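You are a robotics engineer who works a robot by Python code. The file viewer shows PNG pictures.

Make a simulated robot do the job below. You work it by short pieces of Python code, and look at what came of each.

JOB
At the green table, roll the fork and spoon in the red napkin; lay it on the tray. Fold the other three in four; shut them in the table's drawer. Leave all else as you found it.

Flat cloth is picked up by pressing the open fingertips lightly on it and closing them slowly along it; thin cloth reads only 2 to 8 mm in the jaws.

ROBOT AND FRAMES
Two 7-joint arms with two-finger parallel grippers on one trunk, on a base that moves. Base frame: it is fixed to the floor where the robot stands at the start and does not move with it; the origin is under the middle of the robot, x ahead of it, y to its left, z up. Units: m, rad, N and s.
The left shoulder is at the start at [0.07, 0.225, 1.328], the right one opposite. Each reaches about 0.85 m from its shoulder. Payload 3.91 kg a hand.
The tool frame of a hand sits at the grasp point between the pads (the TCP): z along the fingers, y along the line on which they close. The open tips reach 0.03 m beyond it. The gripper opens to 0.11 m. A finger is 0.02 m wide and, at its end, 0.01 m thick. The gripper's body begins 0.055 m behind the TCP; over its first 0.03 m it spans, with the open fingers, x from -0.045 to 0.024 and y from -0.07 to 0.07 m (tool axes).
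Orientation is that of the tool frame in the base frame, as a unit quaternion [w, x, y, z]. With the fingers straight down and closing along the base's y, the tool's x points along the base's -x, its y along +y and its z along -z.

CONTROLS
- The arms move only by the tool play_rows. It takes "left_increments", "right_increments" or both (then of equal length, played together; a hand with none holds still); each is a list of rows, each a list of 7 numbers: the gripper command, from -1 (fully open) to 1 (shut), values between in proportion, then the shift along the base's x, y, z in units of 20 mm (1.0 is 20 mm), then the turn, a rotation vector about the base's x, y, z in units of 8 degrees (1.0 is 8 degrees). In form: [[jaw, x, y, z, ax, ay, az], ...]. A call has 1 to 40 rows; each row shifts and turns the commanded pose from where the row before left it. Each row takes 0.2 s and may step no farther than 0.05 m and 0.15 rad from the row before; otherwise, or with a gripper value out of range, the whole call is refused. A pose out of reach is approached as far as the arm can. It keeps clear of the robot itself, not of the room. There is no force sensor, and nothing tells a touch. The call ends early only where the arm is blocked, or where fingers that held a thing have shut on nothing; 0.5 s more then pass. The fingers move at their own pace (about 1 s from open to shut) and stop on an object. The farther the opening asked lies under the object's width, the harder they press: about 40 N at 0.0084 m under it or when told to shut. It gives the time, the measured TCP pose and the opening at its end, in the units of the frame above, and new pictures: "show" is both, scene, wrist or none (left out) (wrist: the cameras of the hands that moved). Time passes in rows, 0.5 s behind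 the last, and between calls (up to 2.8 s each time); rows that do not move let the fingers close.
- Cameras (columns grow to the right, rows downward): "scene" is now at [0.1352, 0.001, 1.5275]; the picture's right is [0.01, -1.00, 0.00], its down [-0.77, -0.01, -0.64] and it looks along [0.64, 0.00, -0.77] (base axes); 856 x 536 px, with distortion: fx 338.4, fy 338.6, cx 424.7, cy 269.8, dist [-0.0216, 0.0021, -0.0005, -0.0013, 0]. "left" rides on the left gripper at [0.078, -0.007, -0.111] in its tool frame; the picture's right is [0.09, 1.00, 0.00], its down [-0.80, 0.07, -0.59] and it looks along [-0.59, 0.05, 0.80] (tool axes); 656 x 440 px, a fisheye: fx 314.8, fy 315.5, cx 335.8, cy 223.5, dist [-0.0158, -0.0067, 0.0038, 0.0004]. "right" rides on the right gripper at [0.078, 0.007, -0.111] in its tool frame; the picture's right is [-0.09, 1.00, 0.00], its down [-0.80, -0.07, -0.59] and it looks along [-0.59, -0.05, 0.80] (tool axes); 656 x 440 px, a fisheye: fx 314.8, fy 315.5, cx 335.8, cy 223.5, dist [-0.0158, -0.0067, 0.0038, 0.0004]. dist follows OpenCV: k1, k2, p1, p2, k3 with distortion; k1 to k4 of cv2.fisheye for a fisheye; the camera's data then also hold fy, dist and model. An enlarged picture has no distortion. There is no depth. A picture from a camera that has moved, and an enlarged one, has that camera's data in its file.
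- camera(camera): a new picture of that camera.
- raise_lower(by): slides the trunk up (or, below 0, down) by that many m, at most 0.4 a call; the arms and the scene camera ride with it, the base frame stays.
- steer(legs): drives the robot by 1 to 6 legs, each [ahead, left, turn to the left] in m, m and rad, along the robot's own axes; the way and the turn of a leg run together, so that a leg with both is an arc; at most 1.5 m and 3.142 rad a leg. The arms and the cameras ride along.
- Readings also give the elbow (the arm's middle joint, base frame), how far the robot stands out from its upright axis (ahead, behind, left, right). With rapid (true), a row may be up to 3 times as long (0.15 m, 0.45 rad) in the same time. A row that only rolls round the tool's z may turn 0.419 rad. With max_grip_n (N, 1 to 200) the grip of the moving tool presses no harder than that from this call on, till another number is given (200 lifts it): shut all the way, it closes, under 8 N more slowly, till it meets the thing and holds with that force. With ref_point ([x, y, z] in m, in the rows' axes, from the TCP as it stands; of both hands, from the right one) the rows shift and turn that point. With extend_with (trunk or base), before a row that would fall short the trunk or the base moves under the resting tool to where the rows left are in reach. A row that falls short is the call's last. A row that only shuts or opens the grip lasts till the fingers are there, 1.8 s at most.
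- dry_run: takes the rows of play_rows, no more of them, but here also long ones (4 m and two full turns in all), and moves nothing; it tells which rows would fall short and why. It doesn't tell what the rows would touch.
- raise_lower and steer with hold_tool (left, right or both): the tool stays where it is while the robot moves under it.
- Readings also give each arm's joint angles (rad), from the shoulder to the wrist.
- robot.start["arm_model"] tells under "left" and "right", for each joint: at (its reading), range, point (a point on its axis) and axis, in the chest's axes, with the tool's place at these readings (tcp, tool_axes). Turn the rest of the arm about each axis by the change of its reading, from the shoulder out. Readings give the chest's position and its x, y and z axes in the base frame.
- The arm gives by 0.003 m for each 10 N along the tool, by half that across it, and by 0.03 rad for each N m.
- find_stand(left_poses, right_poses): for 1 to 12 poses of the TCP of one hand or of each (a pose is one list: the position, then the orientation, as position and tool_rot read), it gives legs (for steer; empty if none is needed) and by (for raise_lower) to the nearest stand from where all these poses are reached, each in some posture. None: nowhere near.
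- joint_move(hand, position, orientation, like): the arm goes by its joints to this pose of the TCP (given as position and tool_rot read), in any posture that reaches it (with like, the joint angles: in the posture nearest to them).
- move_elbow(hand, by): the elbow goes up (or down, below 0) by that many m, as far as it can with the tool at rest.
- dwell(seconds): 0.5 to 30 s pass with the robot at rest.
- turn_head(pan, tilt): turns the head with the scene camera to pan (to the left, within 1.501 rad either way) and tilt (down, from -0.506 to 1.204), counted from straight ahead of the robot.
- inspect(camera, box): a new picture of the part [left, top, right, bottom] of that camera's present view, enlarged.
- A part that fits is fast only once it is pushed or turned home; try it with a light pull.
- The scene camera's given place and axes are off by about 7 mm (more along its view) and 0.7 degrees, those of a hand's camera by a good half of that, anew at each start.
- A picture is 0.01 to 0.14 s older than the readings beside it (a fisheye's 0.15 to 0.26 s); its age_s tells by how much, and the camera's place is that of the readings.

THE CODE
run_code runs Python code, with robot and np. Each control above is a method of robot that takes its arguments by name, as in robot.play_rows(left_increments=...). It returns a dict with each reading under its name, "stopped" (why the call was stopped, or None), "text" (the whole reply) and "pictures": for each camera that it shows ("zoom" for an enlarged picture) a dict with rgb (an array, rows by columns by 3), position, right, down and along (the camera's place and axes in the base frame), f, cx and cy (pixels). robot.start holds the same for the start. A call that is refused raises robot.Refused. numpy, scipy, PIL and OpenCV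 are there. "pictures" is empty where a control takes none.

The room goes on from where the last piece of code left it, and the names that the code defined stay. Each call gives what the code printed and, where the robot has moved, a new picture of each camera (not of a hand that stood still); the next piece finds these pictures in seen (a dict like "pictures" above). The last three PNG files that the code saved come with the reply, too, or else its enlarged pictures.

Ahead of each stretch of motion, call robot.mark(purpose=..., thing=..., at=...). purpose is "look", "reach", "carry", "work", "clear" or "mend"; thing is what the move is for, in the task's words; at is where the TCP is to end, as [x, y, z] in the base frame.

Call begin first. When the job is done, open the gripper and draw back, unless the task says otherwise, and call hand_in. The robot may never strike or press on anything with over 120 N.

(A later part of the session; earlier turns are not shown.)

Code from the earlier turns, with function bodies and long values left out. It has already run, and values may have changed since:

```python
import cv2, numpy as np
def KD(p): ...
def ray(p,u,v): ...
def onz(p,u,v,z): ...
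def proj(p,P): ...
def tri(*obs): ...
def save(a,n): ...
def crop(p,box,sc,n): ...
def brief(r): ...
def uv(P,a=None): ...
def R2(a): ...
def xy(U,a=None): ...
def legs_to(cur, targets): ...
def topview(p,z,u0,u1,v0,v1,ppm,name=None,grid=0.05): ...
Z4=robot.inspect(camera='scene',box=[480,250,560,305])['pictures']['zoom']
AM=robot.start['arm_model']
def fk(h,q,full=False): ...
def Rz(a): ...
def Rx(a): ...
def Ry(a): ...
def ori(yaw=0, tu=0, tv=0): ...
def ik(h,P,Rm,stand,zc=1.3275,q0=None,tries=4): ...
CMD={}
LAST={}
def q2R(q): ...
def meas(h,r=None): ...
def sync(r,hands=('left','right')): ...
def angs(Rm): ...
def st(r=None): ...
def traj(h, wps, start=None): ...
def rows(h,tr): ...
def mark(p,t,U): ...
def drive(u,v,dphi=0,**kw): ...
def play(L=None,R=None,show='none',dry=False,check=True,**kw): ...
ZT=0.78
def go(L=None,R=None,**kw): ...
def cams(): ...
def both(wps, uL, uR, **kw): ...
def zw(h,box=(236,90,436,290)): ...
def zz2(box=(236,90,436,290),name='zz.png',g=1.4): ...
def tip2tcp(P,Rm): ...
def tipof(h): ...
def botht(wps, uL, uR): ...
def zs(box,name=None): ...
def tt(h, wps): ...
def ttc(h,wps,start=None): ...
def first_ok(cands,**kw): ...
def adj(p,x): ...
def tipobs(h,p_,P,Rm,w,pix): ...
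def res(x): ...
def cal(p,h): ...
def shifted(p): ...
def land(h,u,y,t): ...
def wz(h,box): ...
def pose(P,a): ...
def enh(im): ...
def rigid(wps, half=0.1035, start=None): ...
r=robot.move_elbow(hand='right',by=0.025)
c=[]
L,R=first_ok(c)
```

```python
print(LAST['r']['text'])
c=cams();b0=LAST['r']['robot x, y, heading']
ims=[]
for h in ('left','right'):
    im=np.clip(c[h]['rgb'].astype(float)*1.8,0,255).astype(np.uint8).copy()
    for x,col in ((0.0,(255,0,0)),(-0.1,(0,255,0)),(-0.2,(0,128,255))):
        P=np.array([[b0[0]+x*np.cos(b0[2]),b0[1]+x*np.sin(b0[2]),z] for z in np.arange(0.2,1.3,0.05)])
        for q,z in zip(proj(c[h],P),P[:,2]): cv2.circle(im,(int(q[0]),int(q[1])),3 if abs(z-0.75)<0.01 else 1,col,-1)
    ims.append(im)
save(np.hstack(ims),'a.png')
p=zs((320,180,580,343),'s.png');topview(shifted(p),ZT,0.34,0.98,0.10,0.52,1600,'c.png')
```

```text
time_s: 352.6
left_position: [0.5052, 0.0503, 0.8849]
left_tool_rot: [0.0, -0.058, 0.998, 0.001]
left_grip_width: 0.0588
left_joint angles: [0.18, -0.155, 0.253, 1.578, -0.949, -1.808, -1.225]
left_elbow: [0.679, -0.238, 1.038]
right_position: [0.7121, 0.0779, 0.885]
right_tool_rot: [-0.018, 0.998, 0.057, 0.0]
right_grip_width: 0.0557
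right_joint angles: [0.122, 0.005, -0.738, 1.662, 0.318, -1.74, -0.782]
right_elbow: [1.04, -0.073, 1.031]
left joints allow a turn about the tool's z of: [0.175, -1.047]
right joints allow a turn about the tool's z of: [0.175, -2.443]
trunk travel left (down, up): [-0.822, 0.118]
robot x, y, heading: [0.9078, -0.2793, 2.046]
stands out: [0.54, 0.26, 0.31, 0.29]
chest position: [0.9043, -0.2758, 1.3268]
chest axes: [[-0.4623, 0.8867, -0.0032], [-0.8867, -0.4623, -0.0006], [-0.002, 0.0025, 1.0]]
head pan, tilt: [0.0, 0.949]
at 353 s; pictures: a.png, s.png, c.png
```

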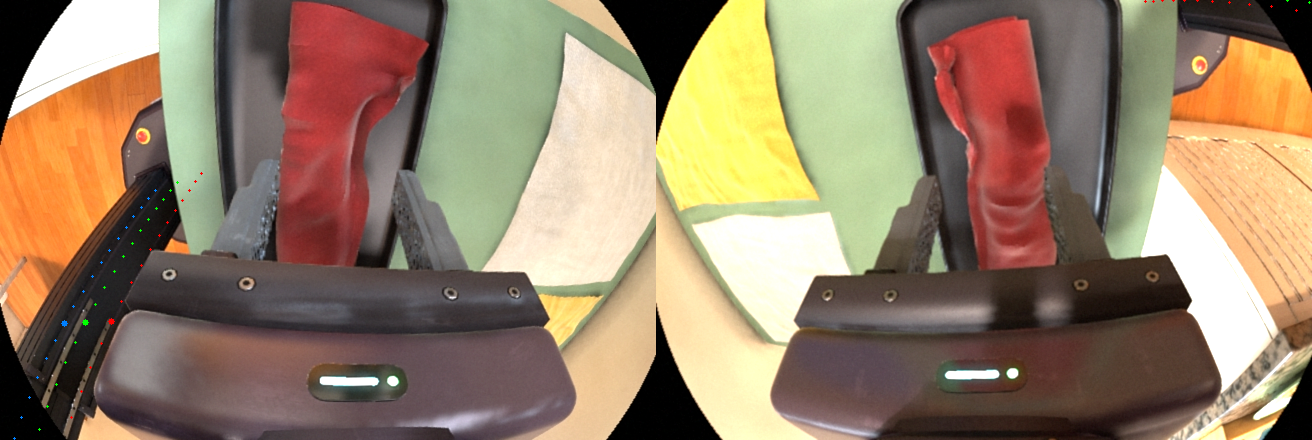

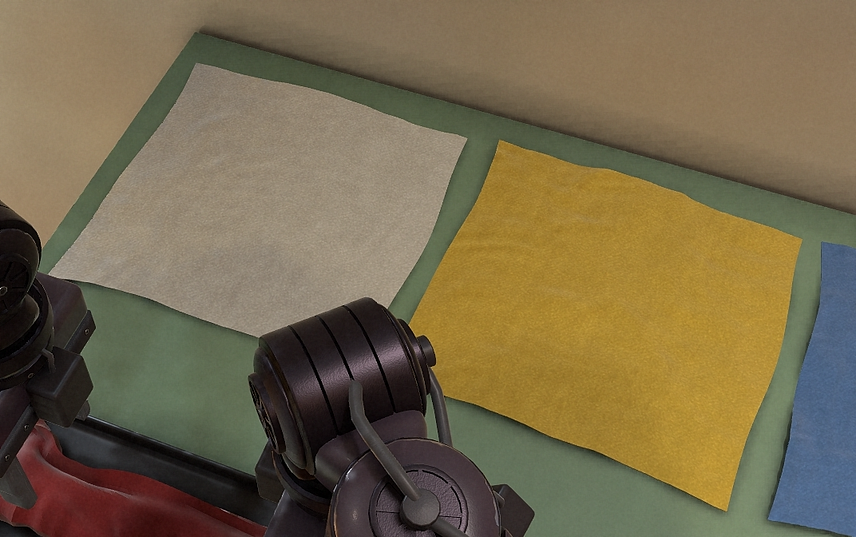

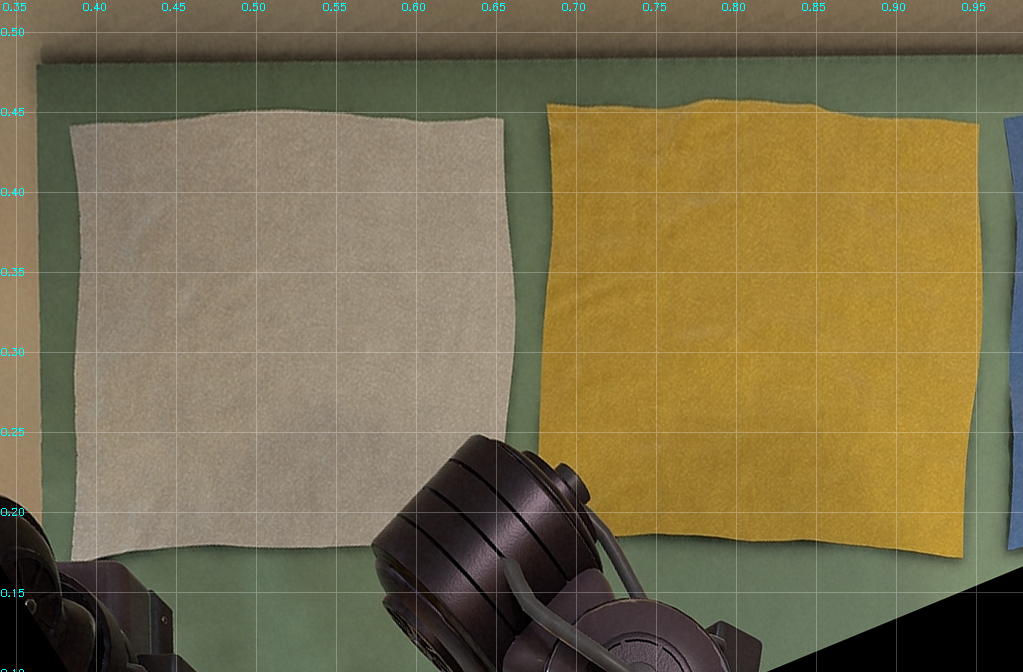

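```python
def g(x):
    if isinstance(x,dict) and 'rgb' in x: return x
    if isinstance(x,dict) and 'pictures' in x: return list(x['pictures'].values())[0]
for nm in ('H1','H2','H3','H4','H5','H6','Z1','Z2','Z3','Z4','S0'):
    q=g(globals()[nm])
    if q: print(nm,np.round(uv(q['position']),2),np.round(q['along'],2),q['rgb'].shape)
ims=[g(globals()[n])['rgb'] for n in ('H2','H3','H4','H5')]
save(np.vstack([np.hstack(ims[:2]),np.hstack(ims[2:])]),'a.png')
```

```text
H1 [ 0.06 -0.1   1.54] [ 0.17 -0.75 -0.64] (536, 856, 3)
H2 [ 0.05 -0.07  1.51] [ 0.03 -0.45 -0.89] (536, 856, 3)
H3 [-0.6  -0.06  1.56] [ 0.23 -0.82 -0.52] (536, 856, 3)
H4 [-0.78 -2.61  1.56] [ 0.31 -0.79 -0.52] (536, 856, 3)
H5 [-0.72 -2.5   1.54] [ 0.7   0.22 -0.68] (536, 856, 3)
H6 [ 1.04 -0.83  1.54] [-0.21  0.7  -0.68] (536, 856, 3)
Z1 [ 1.04 -0.83  1.54] [-0.21  0.7  -0.68] (537, 856, 3)
Z2 [ 1.04 -0.83  1.54] [-0.21  0.7  -0.68] (537, 856, 3)
Z3 [ 1.04 -0.83  1.54] [-0.21  0.7  -0.68] (537, 856, 3)
Z4 [ 1.04 -0.83  1.54] [-0.21  0.7  -0.68] (537, 856, 3)
at 353 s; pictures: a.png
```

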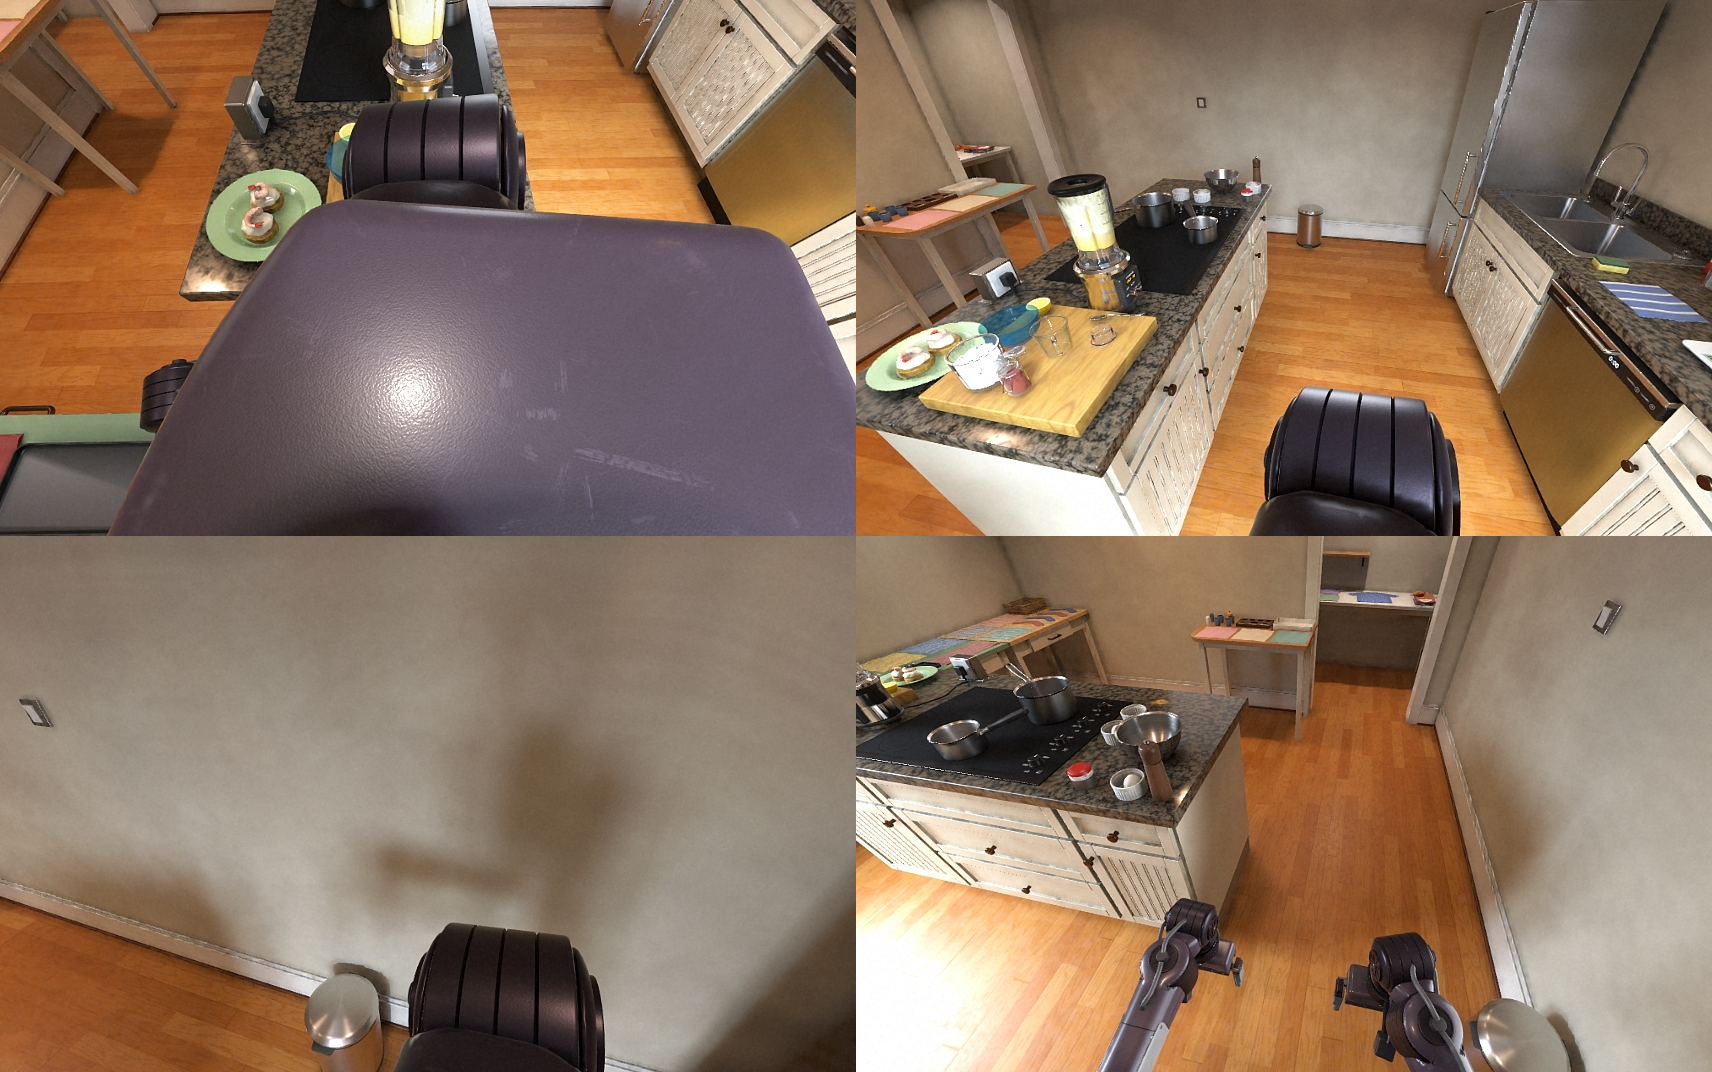

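```python
ims=[g(globals()[n])['rgb'][:536] for n in ('H6','Z1','Z2','Z3')]
save(np.clip(np.vstack([np.hstack(ims[:2]),np.hstack(ims[2:])]).astype(float)*1.3,0,255),'a.png')
save(g(Z4)['rgb'],'b.png')
```

```text
at 353 s; pictures: a.png, b.png
```

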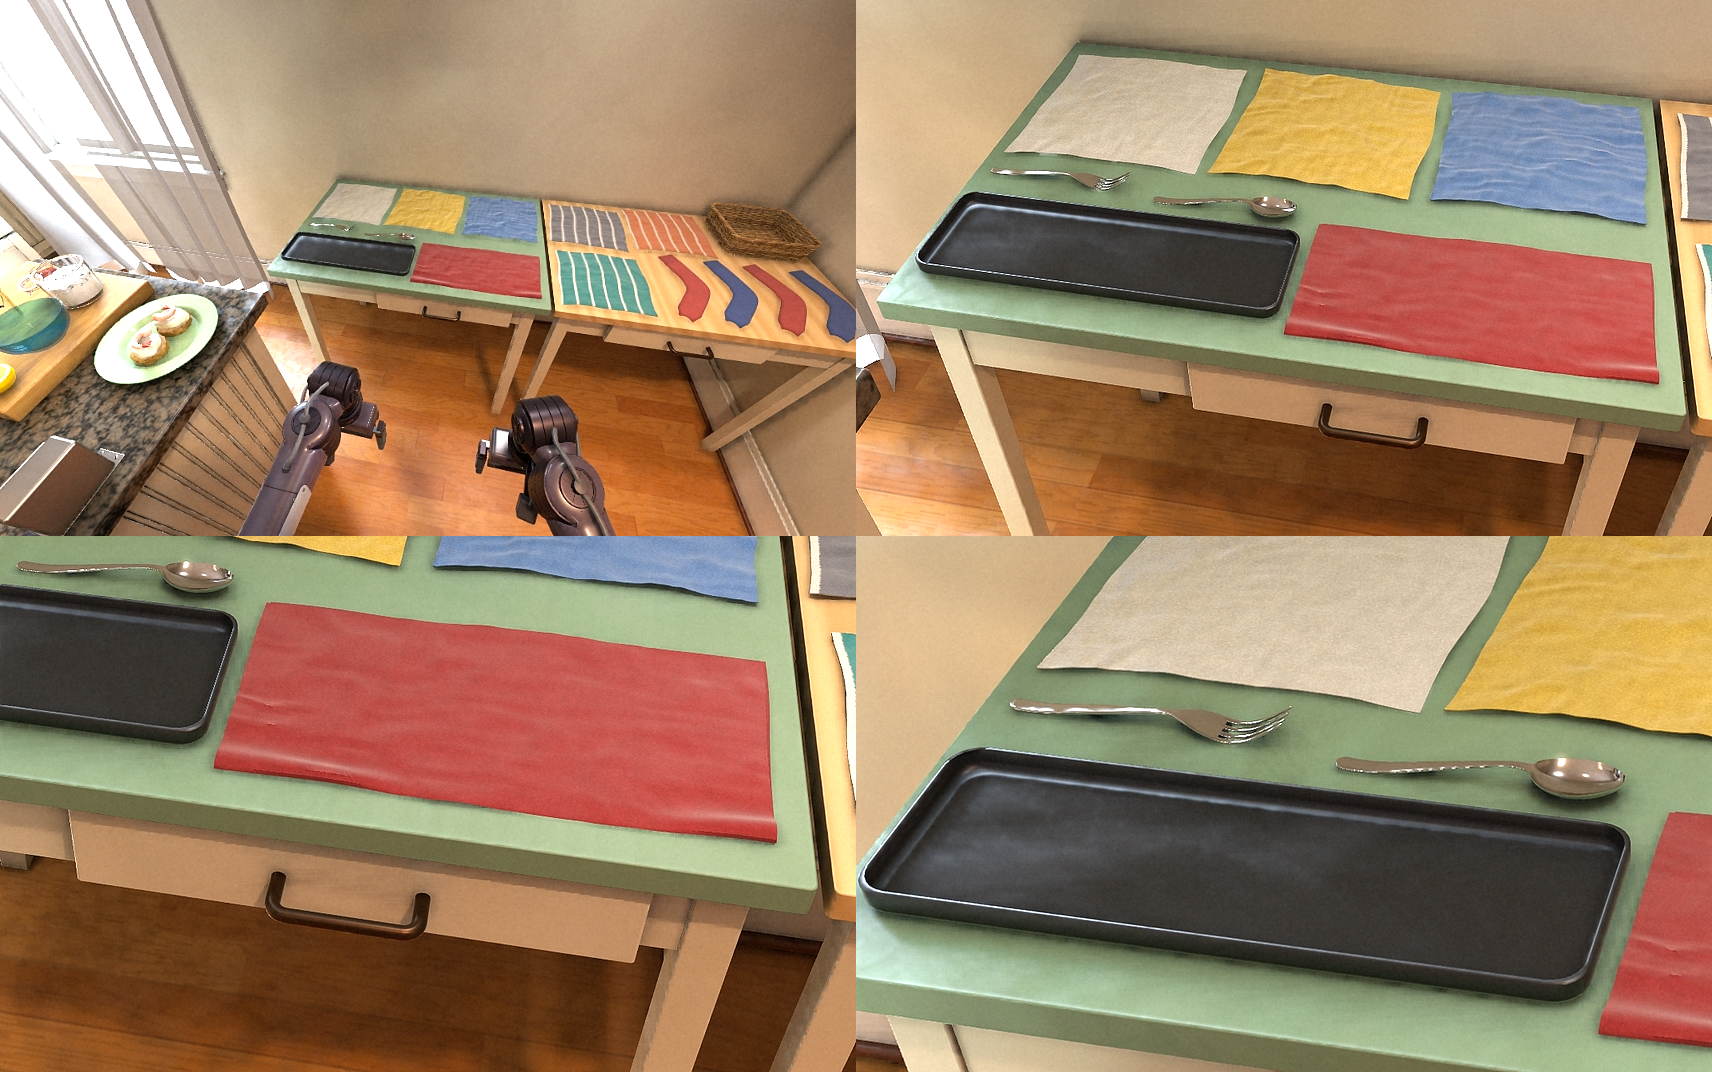

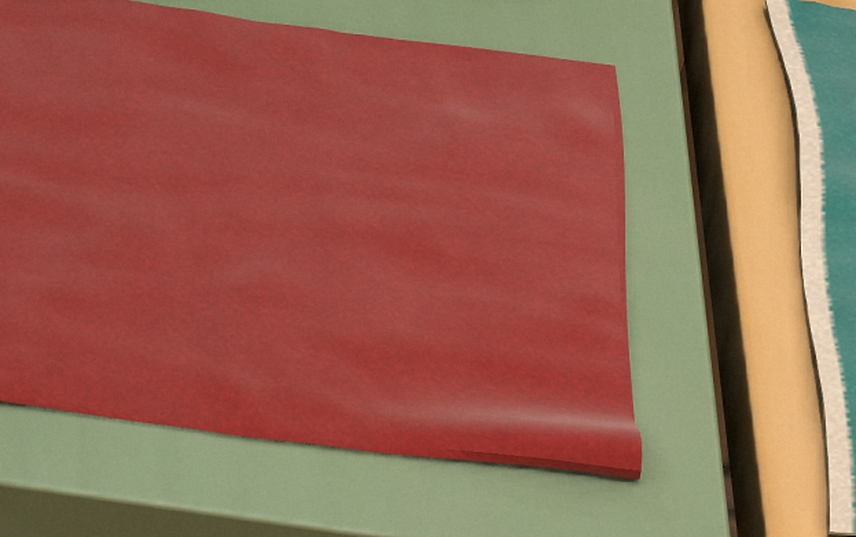

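```python
mark('reach','white napkin: middles of its side edges',(0.40,0.311,0.809))
r=drive(0.80,-0.20,0.38)
p=zs((290,230,550,393),'s.png')
L=tt('left',[(7,(0.402,0.311,0.035),(0,0),0.0275)])
R=tt('right',[(7,(0.647,0.316,0.035),(180,0),0.0275)])
go(L,R)
pl=wz('left',(136,0,536,300));pr=wz('right',(136,0,536,300))
a=topview(pl,ZT+0.001,0.35,0.50,0.14,0.48,2600,None,0.02);b=topview(pr,ZT+0.001,0.55,0.70,0.14,0.48,2600,None,0.02)
save(np.hstack([a,b]),'a.png')
```

```text
t 355.7 stop None stand [ 0.798 -0.201] 0.382 chest z 1.3271
  left [0.4302 0.1646 0.8849] [ 1.3  0.1 -0. ] err mm [0. 0. 0.] w 0.0588 q [ 0.16 -0.13  0.21  1.6  -0.83 -1.79 -1.31] elb [ 0.57 -0.15  1.04]
  right [0.6385 0.1724 0.885 ] [-179.     2.1   -0.1] err mm [0. 0. 0.] w 0.0557 q [ 0.12  0.   -0.74  1.66  0.32 -1.74 -0.78] elb [ 0.95 -0.01  1.03]
left rows 7 max step 0.0221 0.003
right rows 7 max step 0.0213 0.006
every row is in reach
NOTE ["left joints allow a turn about the tool's z of: [2.269, -5.934]", "right joints allow a turn about the tool's z of: [0.0, -4.712]"]
t 358.2 stop None stand [ 0.798 -0.202] 0.382 chest z 1.3271
  left [0.4018 0.311  0.8445] [ 0.2 -0.1 -0.1] err mm [-0.2  0.  -0.5] w 0.0272 q [ 0.72  0.03 -0.12  0.7  -0.57 -1.39 -1.32] elb [ 0.48 -0.03  1.11]
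  right [0.6481 0.3159 0.8449] [-179.8   -0.2   -0.1] err mm [ 1.1 -0.1 -0.1] w 0.0276 q [ 0.37 -0.14 -0.35  1.18  0.17 -1.57 -0.99] elb [0.89 0.04 1.06]
at 358 s; pictures: scene, right, left, s.png, a.png
```

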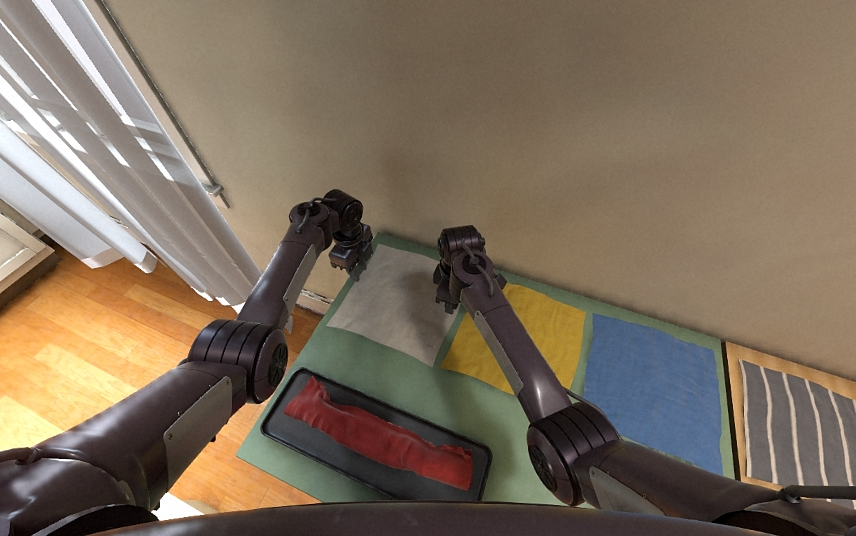

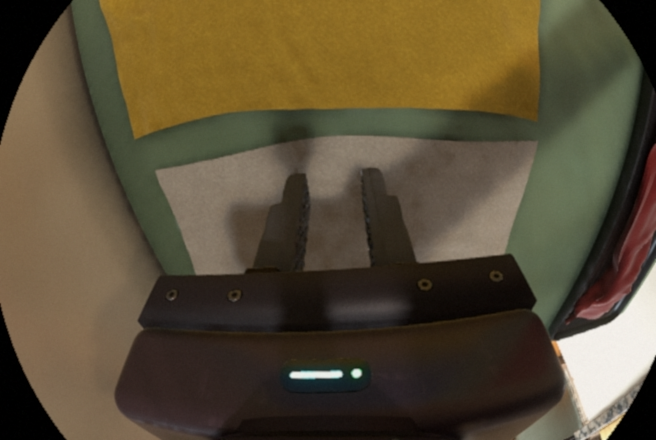

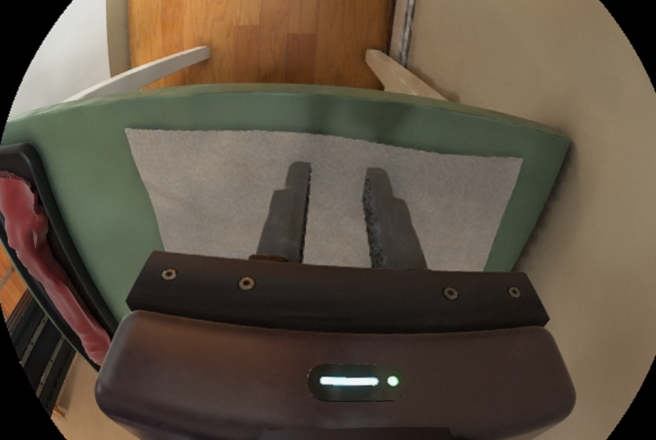

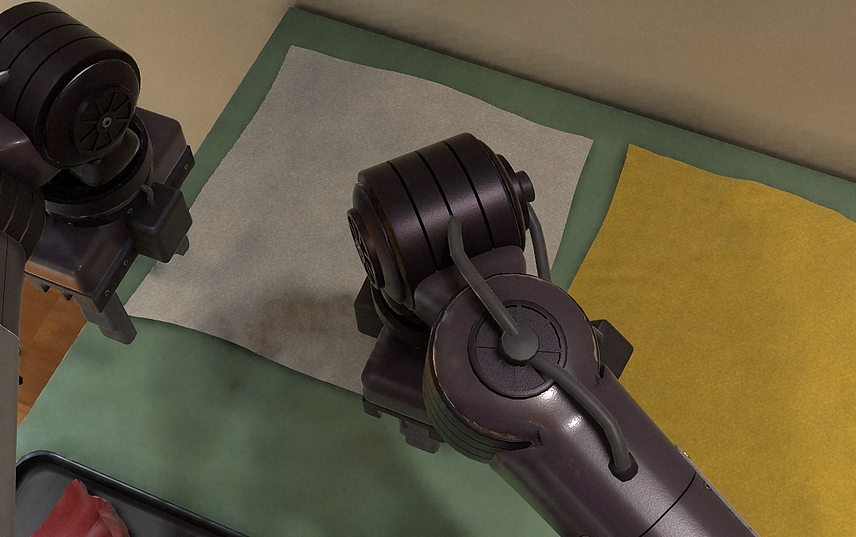

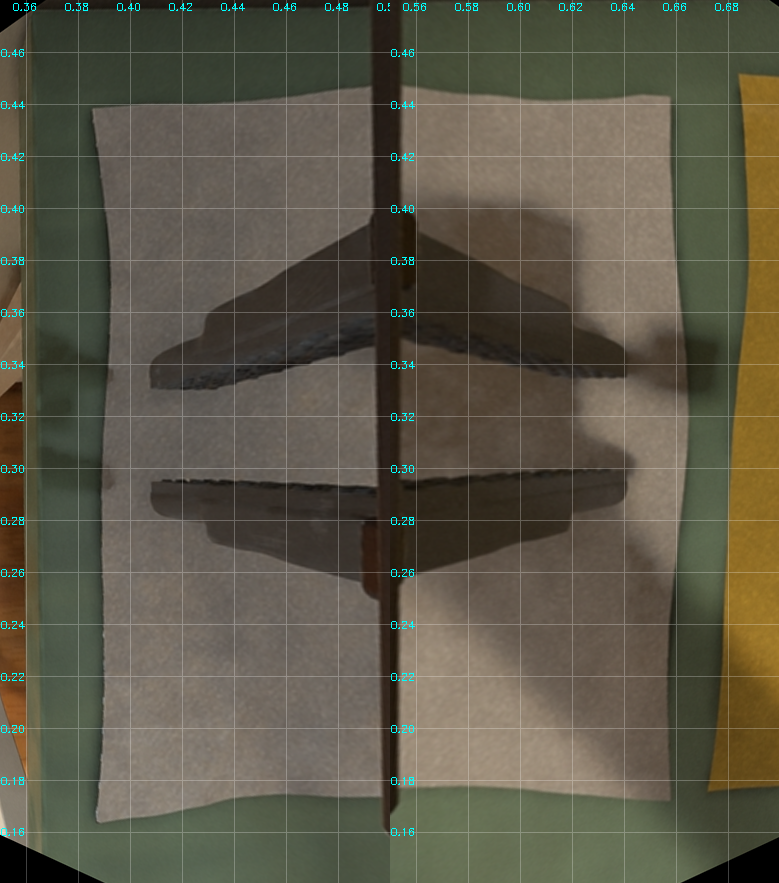

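```python
L=tt('left',[(3,(0.402,0.304,0.008),(0,0),0.0275),(2,(0.402,0.304,-0.001),None,0.0275),(1,None,None,None),(6,None,None,0.0),(2,None,None,0.0)])
R=tt('right',[(3,(0.652,0.3105,0.008),(180,0),0.0275),(2,(0.652,0.3105,-0.001),None,0.0275),(1,None,None,None),(6,None,None,0.0),(2,None,None,0.0)])
go(L,R,max_grip_n=40)
zz2();p=zs((290,230,550,393),'s.png');print(AM['left']['range'])
```

```text
left rows 14 max step 0.0114 0.0
right rows 14 max step 0.0115 0.0
every row is in reach
NOTE ["left joints allow a turn about the tool's z of: [2.094, -5.76]", "right joints allow a turn about the tool's z of: [0.0, -4.712]"]
t 364.7 stop None stand [ 0.798 -0.202] 0.382 chest z 1.3271
  left [0.4015 0.305  0.8113] [-0.2 -0.  -0.1] err mm [-0.5  1.   2.3] w 0.0012 q [ 0.74  0.04 -0.18  0.58 -0.51 -1.26 -1.36] elb [ 0.48 -0.02  1.12]
  right [0.6527 0.3109 0.8111] [-179.8    0.3    0.4] err mm [0.7 0.4 2.1] w 0.0012 q [ 0.35 -0.15 -0.33  1.1   0.16 -1.47 -0.98] elb [0.89 0.04 1.06]
[[-1.15192, 2.96706], [-0.40143, 2.56563], [-2.56563, 2.56563], [0.03491, 2.51327], [-1.46608, 1.46608], [-2.00713, 2.00713], [-3.00197, 3.00197]]
at 365 s; pictures: scene, right, left, zz.png, s.png
```

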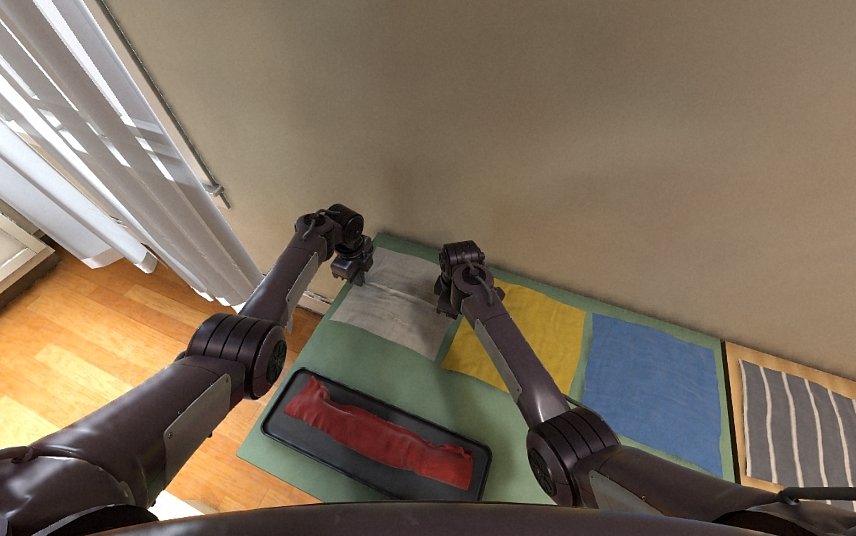

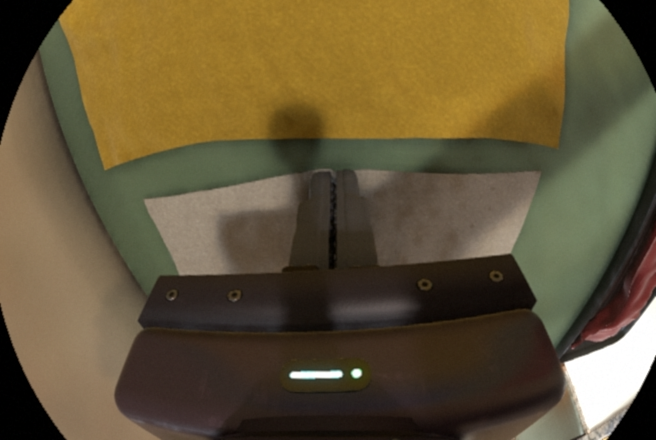

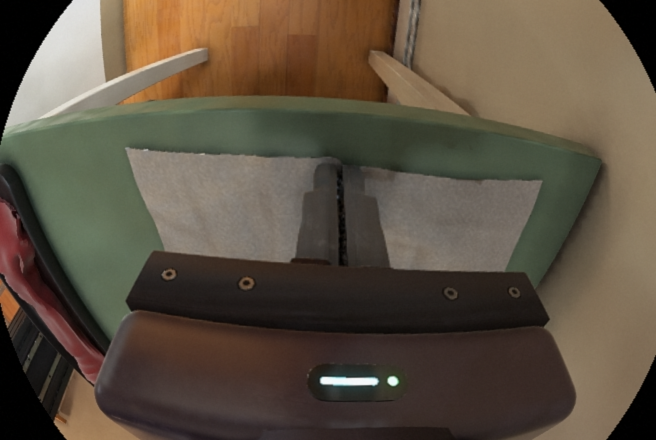

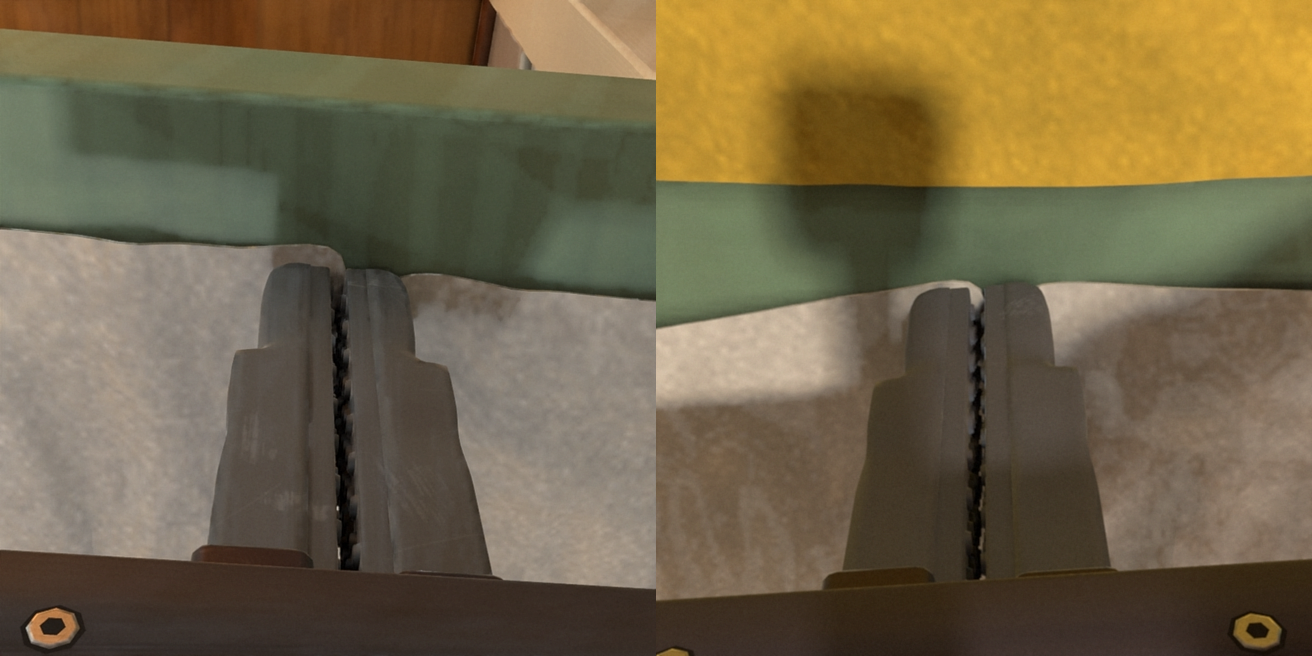

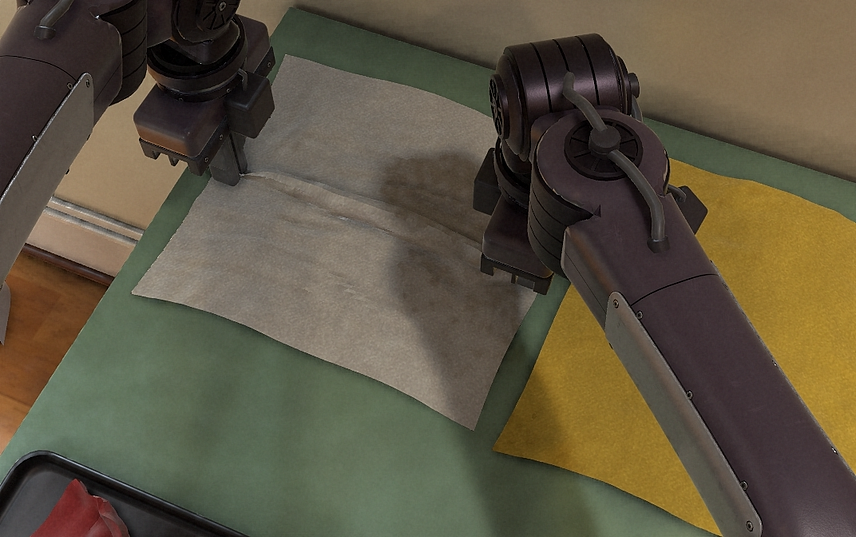

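```python
mark('work','white napkin: fold in half',(0.40,0.29,0.965))
L=tt('left',[(3,(0.401,0.304,0.02),(0,0),None),(6,(0.400,0.304,0.115),(0,3),None),(4,(0.400,0.295,0.16),(0,12),None)])
R=tt('right',[(3,(0.653,0.3105,0.02),(180,0),None),(6,(0.654,0.3105,0.115),(180,3),None),(4,(0.654,0.3015,0.16),(180,12),None)])
go(L,R)
zz2((136,60,536,330));p=zs((290,200,550,363),'s.png')
```

```text
left rows 13 max step 0.0182 0.039
right rows 13 max step 0.0182 0.039
every row is in reach
NOTE ["left joints allow a turn about the tool's z of: [2.269, -1.396]", "right joints allow a turn about the tool's z of: [0.175, -1.92]"]
t 368.5 stop None stand [ 0.798 -0.202] 0.382 chest z 1.3271
  left [0.3999 0.2885 0.9699] [-0.1 11.8 -0.1] err mm [-0.1 -0.2  0.6] w 0.0012 q [ 0.52 -0.12  0.23  1.36 -0.87 -1.71 -1.27] elb [ 0.53 -0.06  1.08]
  right [0.6551 0.2936 0.9693] [-180.    11.8    0.1] err mm [ 1.1 -1.7 -0. ] w 0.0012 q [ 0.34  0.04 -0.58  1.67  0.19 -1.81 -0.8 ] elb [0.94 0.05 1.05]
at 370 s; pictures: scene, right, left, zz.png, s.png
```

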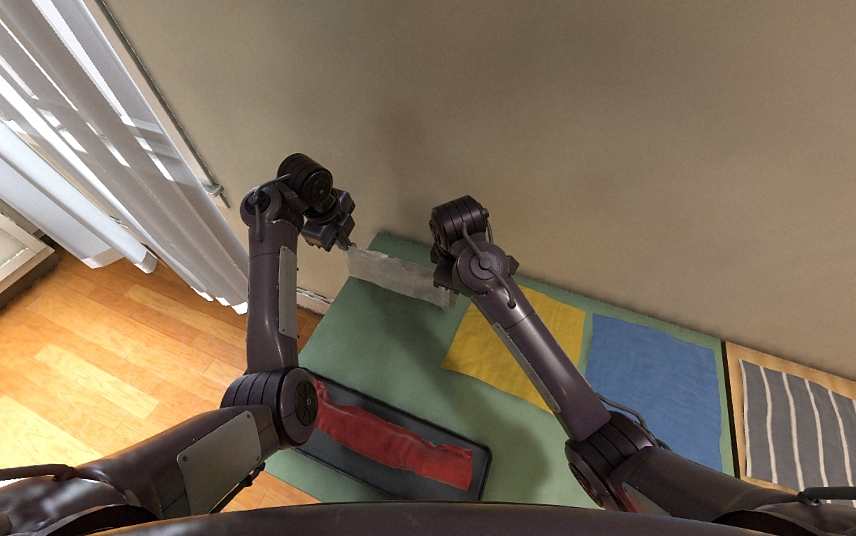

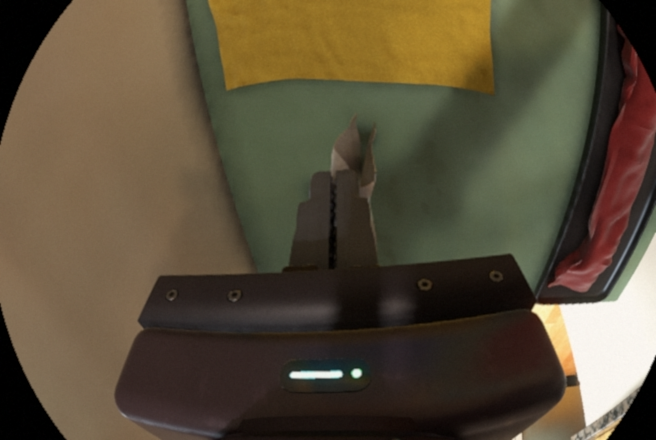

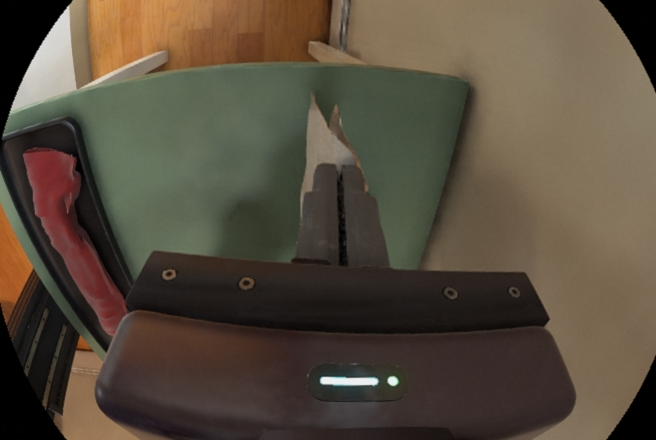

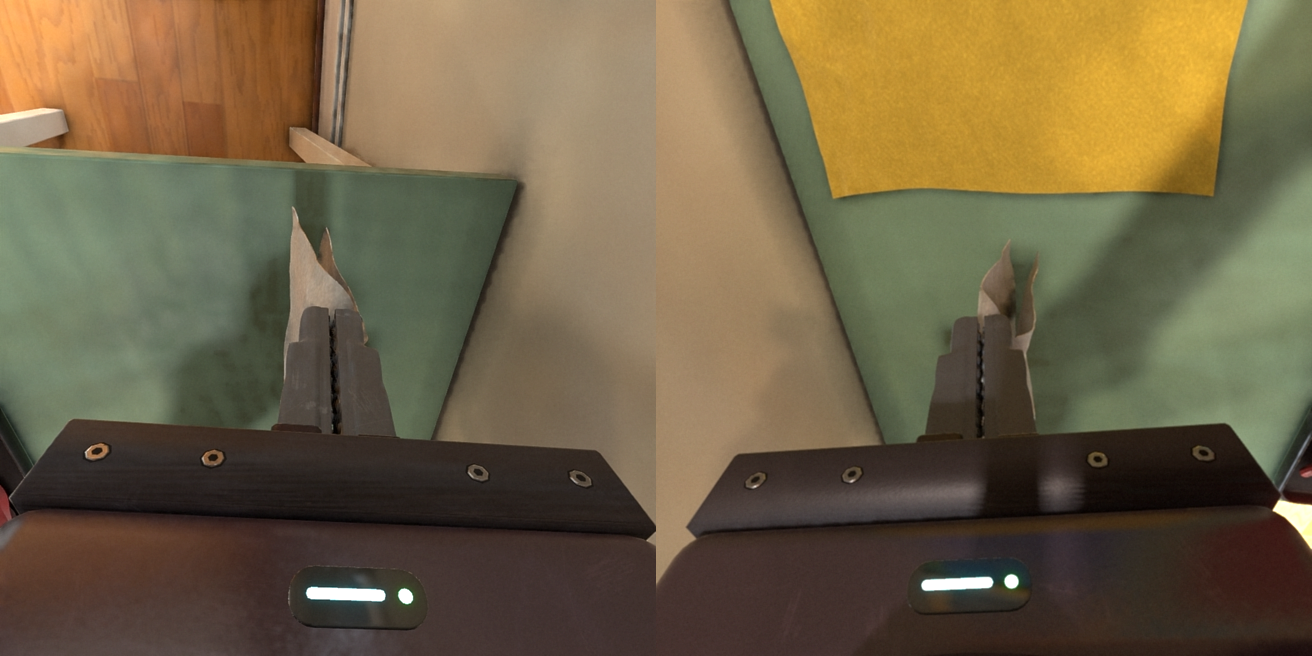

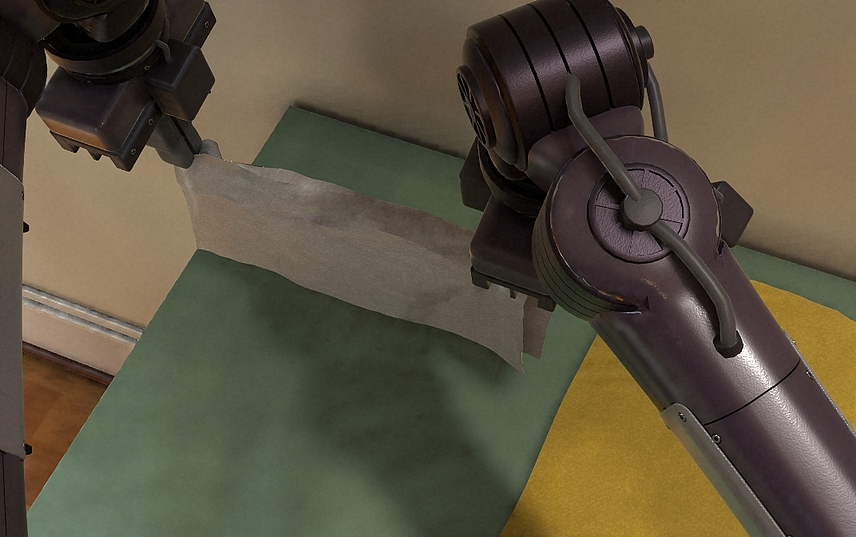

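```python
for sv in (-0.44,-0.48,-0.52):
    print(sv)
    for v,hh,t in ((-0.125,0.14,20),(-0.125,0.14,10),(-0.05,0.07,-5),(0.03,0.01,-20),(0.05,0.004,-20),(0.05,0.004,-28)):
        Rm=ori(0,t);e,q,el=ik('left',tip2tcp((0.903,v,ZT+hh),Rm),Rm,(1.03,sv,0))
        print('  ',v,hh,t,e,q)
```

```text
-0.44
   -0.125 0.14 20 0.0 [-0.42  0.47 -0.4   2.39 -0.46 -1.51 -0.5 ]
   -0.125 0.14 10 0.0 [-0.44  0.14 -0.28  2.33 -0.38 -1.72 -0.88]
   -0.05 0.07 -5 0.0 [-0.08 -0.14 -0.08  1.8  -0.52 -1.85 -0.99]
   0.03 0.01 -20 0.0 [ 0.42 -0.14  0.05  0.99 -0.62 -1.8  -0.9 ]
   0.05 0.004 -20 0.0 [ 0.52 -0.11  0.03  0.83 -0.62 -1.73 -0.89]
   0.05 0.004 -28 0.0 [ 0.69 -0.11  0.04  0.53 -0.51 -1.73 -0.98]
-0.48
   -0.125 0.14 20 0.0 [-0.35  0.3  -0.32  2.3  -0.5  -1.54 -0.63]
   -0.125 0.14 10 0.0 [-0.32  0.04 -0.23  2.23 -0.41 -1.76 -0.94]
   -0.05 0.07 -5 0.0 [ 0.05 -0.15 -0.04  1.65 -0.55 -1.84 -0.97]
   0.03 0.01 -20 0.0 [ 0.62 -0.1   0.01  0.71 -0.59 -1.7  -0.9 ]
   0.05 0.004 -20 0.0 [ 0.74 -0.09 -0.04  0.49 -0.49 -1.59 -0.99]
   0.05 0.004 -28 0.083 [ 0.95 -0.14 -0.02  0.12 -0.   -1.53 -1.42]
-0.52
   -0.125 0.14 20 0.0 [-0.25  0.19 -0.27  2.19 -0.54 -1.57 -0.71]
   -0.125 0.14 10 0.0 [-0.19 -0.03 -0.19  2.11 -0.45 -1.78 -0.96]
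   -0.05 0.07 -5 0.0 [ 0.19 -0.15 -0.01  1.5  -0.59 -1.82 -0.94]
   0.03 0.01 -20 0.001 [ 0.88 -0.11 -0.06  0.29 -0.29 -1.52 -1.16]
   0.05 0.004 -20 0.111 [ 0.97 -0.14 -0.04  0.12 -0.   -1.41 -1.42]
   0.05 0.004 -28 0.33 [ 0.98 -0.14 -0.01  0.12 -0.   -1.48 -1.43]
at 370 s; pictures: none, as the robot has not moved
```

```python
mark('carry','white napkin, folded in half',(0.903,0.05,0.812))
r=drive(1.03,-0.455,0.0)
def tipd():
    return np.linalg.norm((CMD['left'][0]+0.03*CMD['left'][1][:,2])-(CMD['right'][0]+0.03*CMD['right'][1][:,2]))
print(tipd());HW=tipd()/2
L,R=rigid([(10,(1.03,-0.135,0.145),0,20)],half=HW)
L2,R2_=None,None
d=play(L,R,dry=True)
CM0={h:list(CMD[h]) for h in CMD}
La,Ra=rigid([(10,(1.03,-0.135,0.145),0,20),(4,(1.03,-0.095,0.115),0,10),(9,(1.03,0.02,0.016),0,-16),(3,(1.03,0.05,0.008),0,-22)],half=HW)
d=play(La,Ra,dry=True)
```

```text
t 372.5 stop None stand [ 1.032 -0.451] 0.001 chest z 1.3271
  left [0.8459 0.1511 0.9699] [-21.6  11.   -4.5] err mm [0. 0. 0.] w 0.0012 q [ 0.52 -0.12  0.23  1.35 -0.87 -1.71 -1.27] elb [ 0.84 -0.22  1.08]
  right [1.0842 0.0609 0.9693] [158.6  11.1  -4.5] err mm [0. 0. 0.] w 0.0012 q [ 0.34  0.04 -0.58  1.67  0.19 -1.81 -0.8 ] elb [ 1.26 -0.27  1.05]
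0.2547776160108881
left rows 10 max step 0.0304 0.061
right rows 10 max step 0.0223 0.056
every row is in reach
left rows 26 max step 0.0561 0.092
right rows 26 max step 0.0429 0.087
every row is in reach
at 374 s; pictures: scene, right, left
```

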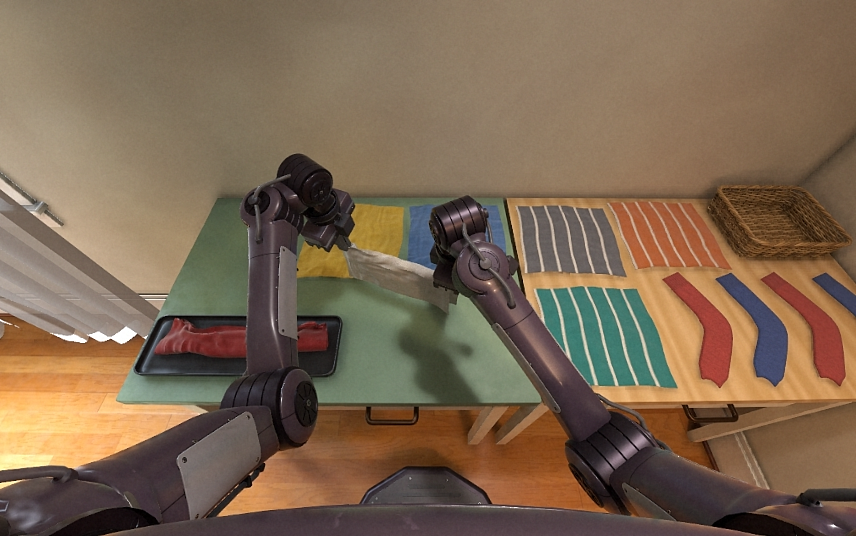

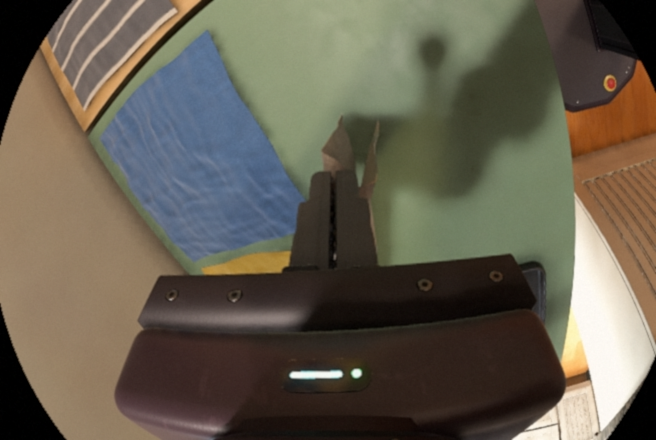

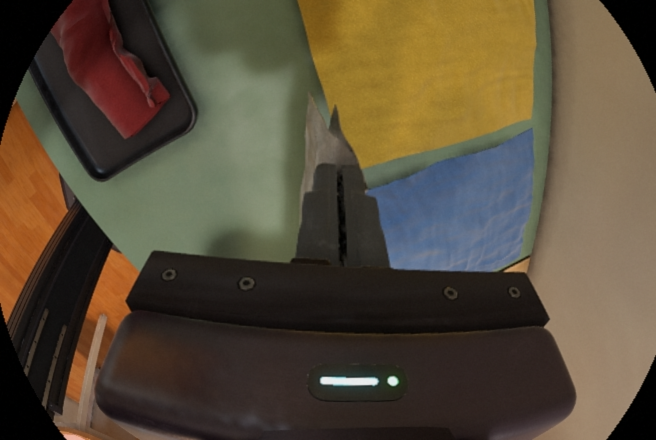

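```python
L,R=rigid([(11,(1.03,-0.135,0.145),0,18)],half=HW);go(L,R)
L,R=rigid([(4,(1.03,-0.095,0.115),0,10),(9,(1.03,0.02,0.018),0,-16),(3,(1.03,0.05,0.008),0,-22)],half=HW);go(L,R)
zz2((136,60,536,330));p=zs((320,270,550,414),'s.png');topview(shifted(p),ZT+0.002,0.84,1.22,-0.14,0.12,2400,'c.png')
```

```text
left rows 11 max step 0.0276 0.056
right rows 11 max step 0.0202 0.052
every row is in reach
NOTE ["left joints allow a turn about the tool's z of: [2.793, -4.363]", "right joints allow a turn about the tool's z of: [4.363, -2.618]"]
t 377.6 stop None stand [ 1.032 -0.451] 0.001 chest z 1.3273
  left [ 0.9023 -0.144   0.9532] [-0.2 17.7  0.1] err mm [-0.3  0.3 -0.3] w 0.0012 q [-0.46  0.32 -0.31  2.4  -0.55 -1.57 -0.58] elb [ 0.72 -0.49  1.06]
  right [ 1.1575 -0.1443  0.9537] [179.8  17.8  -0.2] err mm [ 0.1 -0.   0.2] w 0.0012 q [-0.35  0.56 -0.6   2.4   0.12 -1.57 -0.88] elb [ 1.41 -0.45  1.08]
left rows 16 max step 0.02 0.055
right rows 16 max step 0.02 0.055
every row is in reach
NOTE ["left joints allow a turn about the tool's z of: [2.618, -0.873]", "right joints allow a turn about the tool's z of: [1.222, -2.618]"]
t 382.4 stop None stand [ 1.032 -0.451] 0.001 chest z 1.3272
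  left [0.9024 0.0622 0.8151] [  0.  -21.9   0.1] err mm [-0.2  1.  -0.7] w 0.0012 q [ 0.55 -0.12 -0.01  0.82 -0.38 -1.76 -1.1 ] elb [ 0.84 -0.21  1.08]
  right [1.1571 0.0624 0.8144] [179.6 -21.9   0. ] err mm [-0.3  1.2 -1.4] w 0.0012 q [ 0.52 -0.13 -0.11  0.85  0.03 -1.76 -1.42] elb [ 1.22 -0.22  1.08]
at 382 s; pictures: scene, right, left, zz.png, s.png, c.png
```

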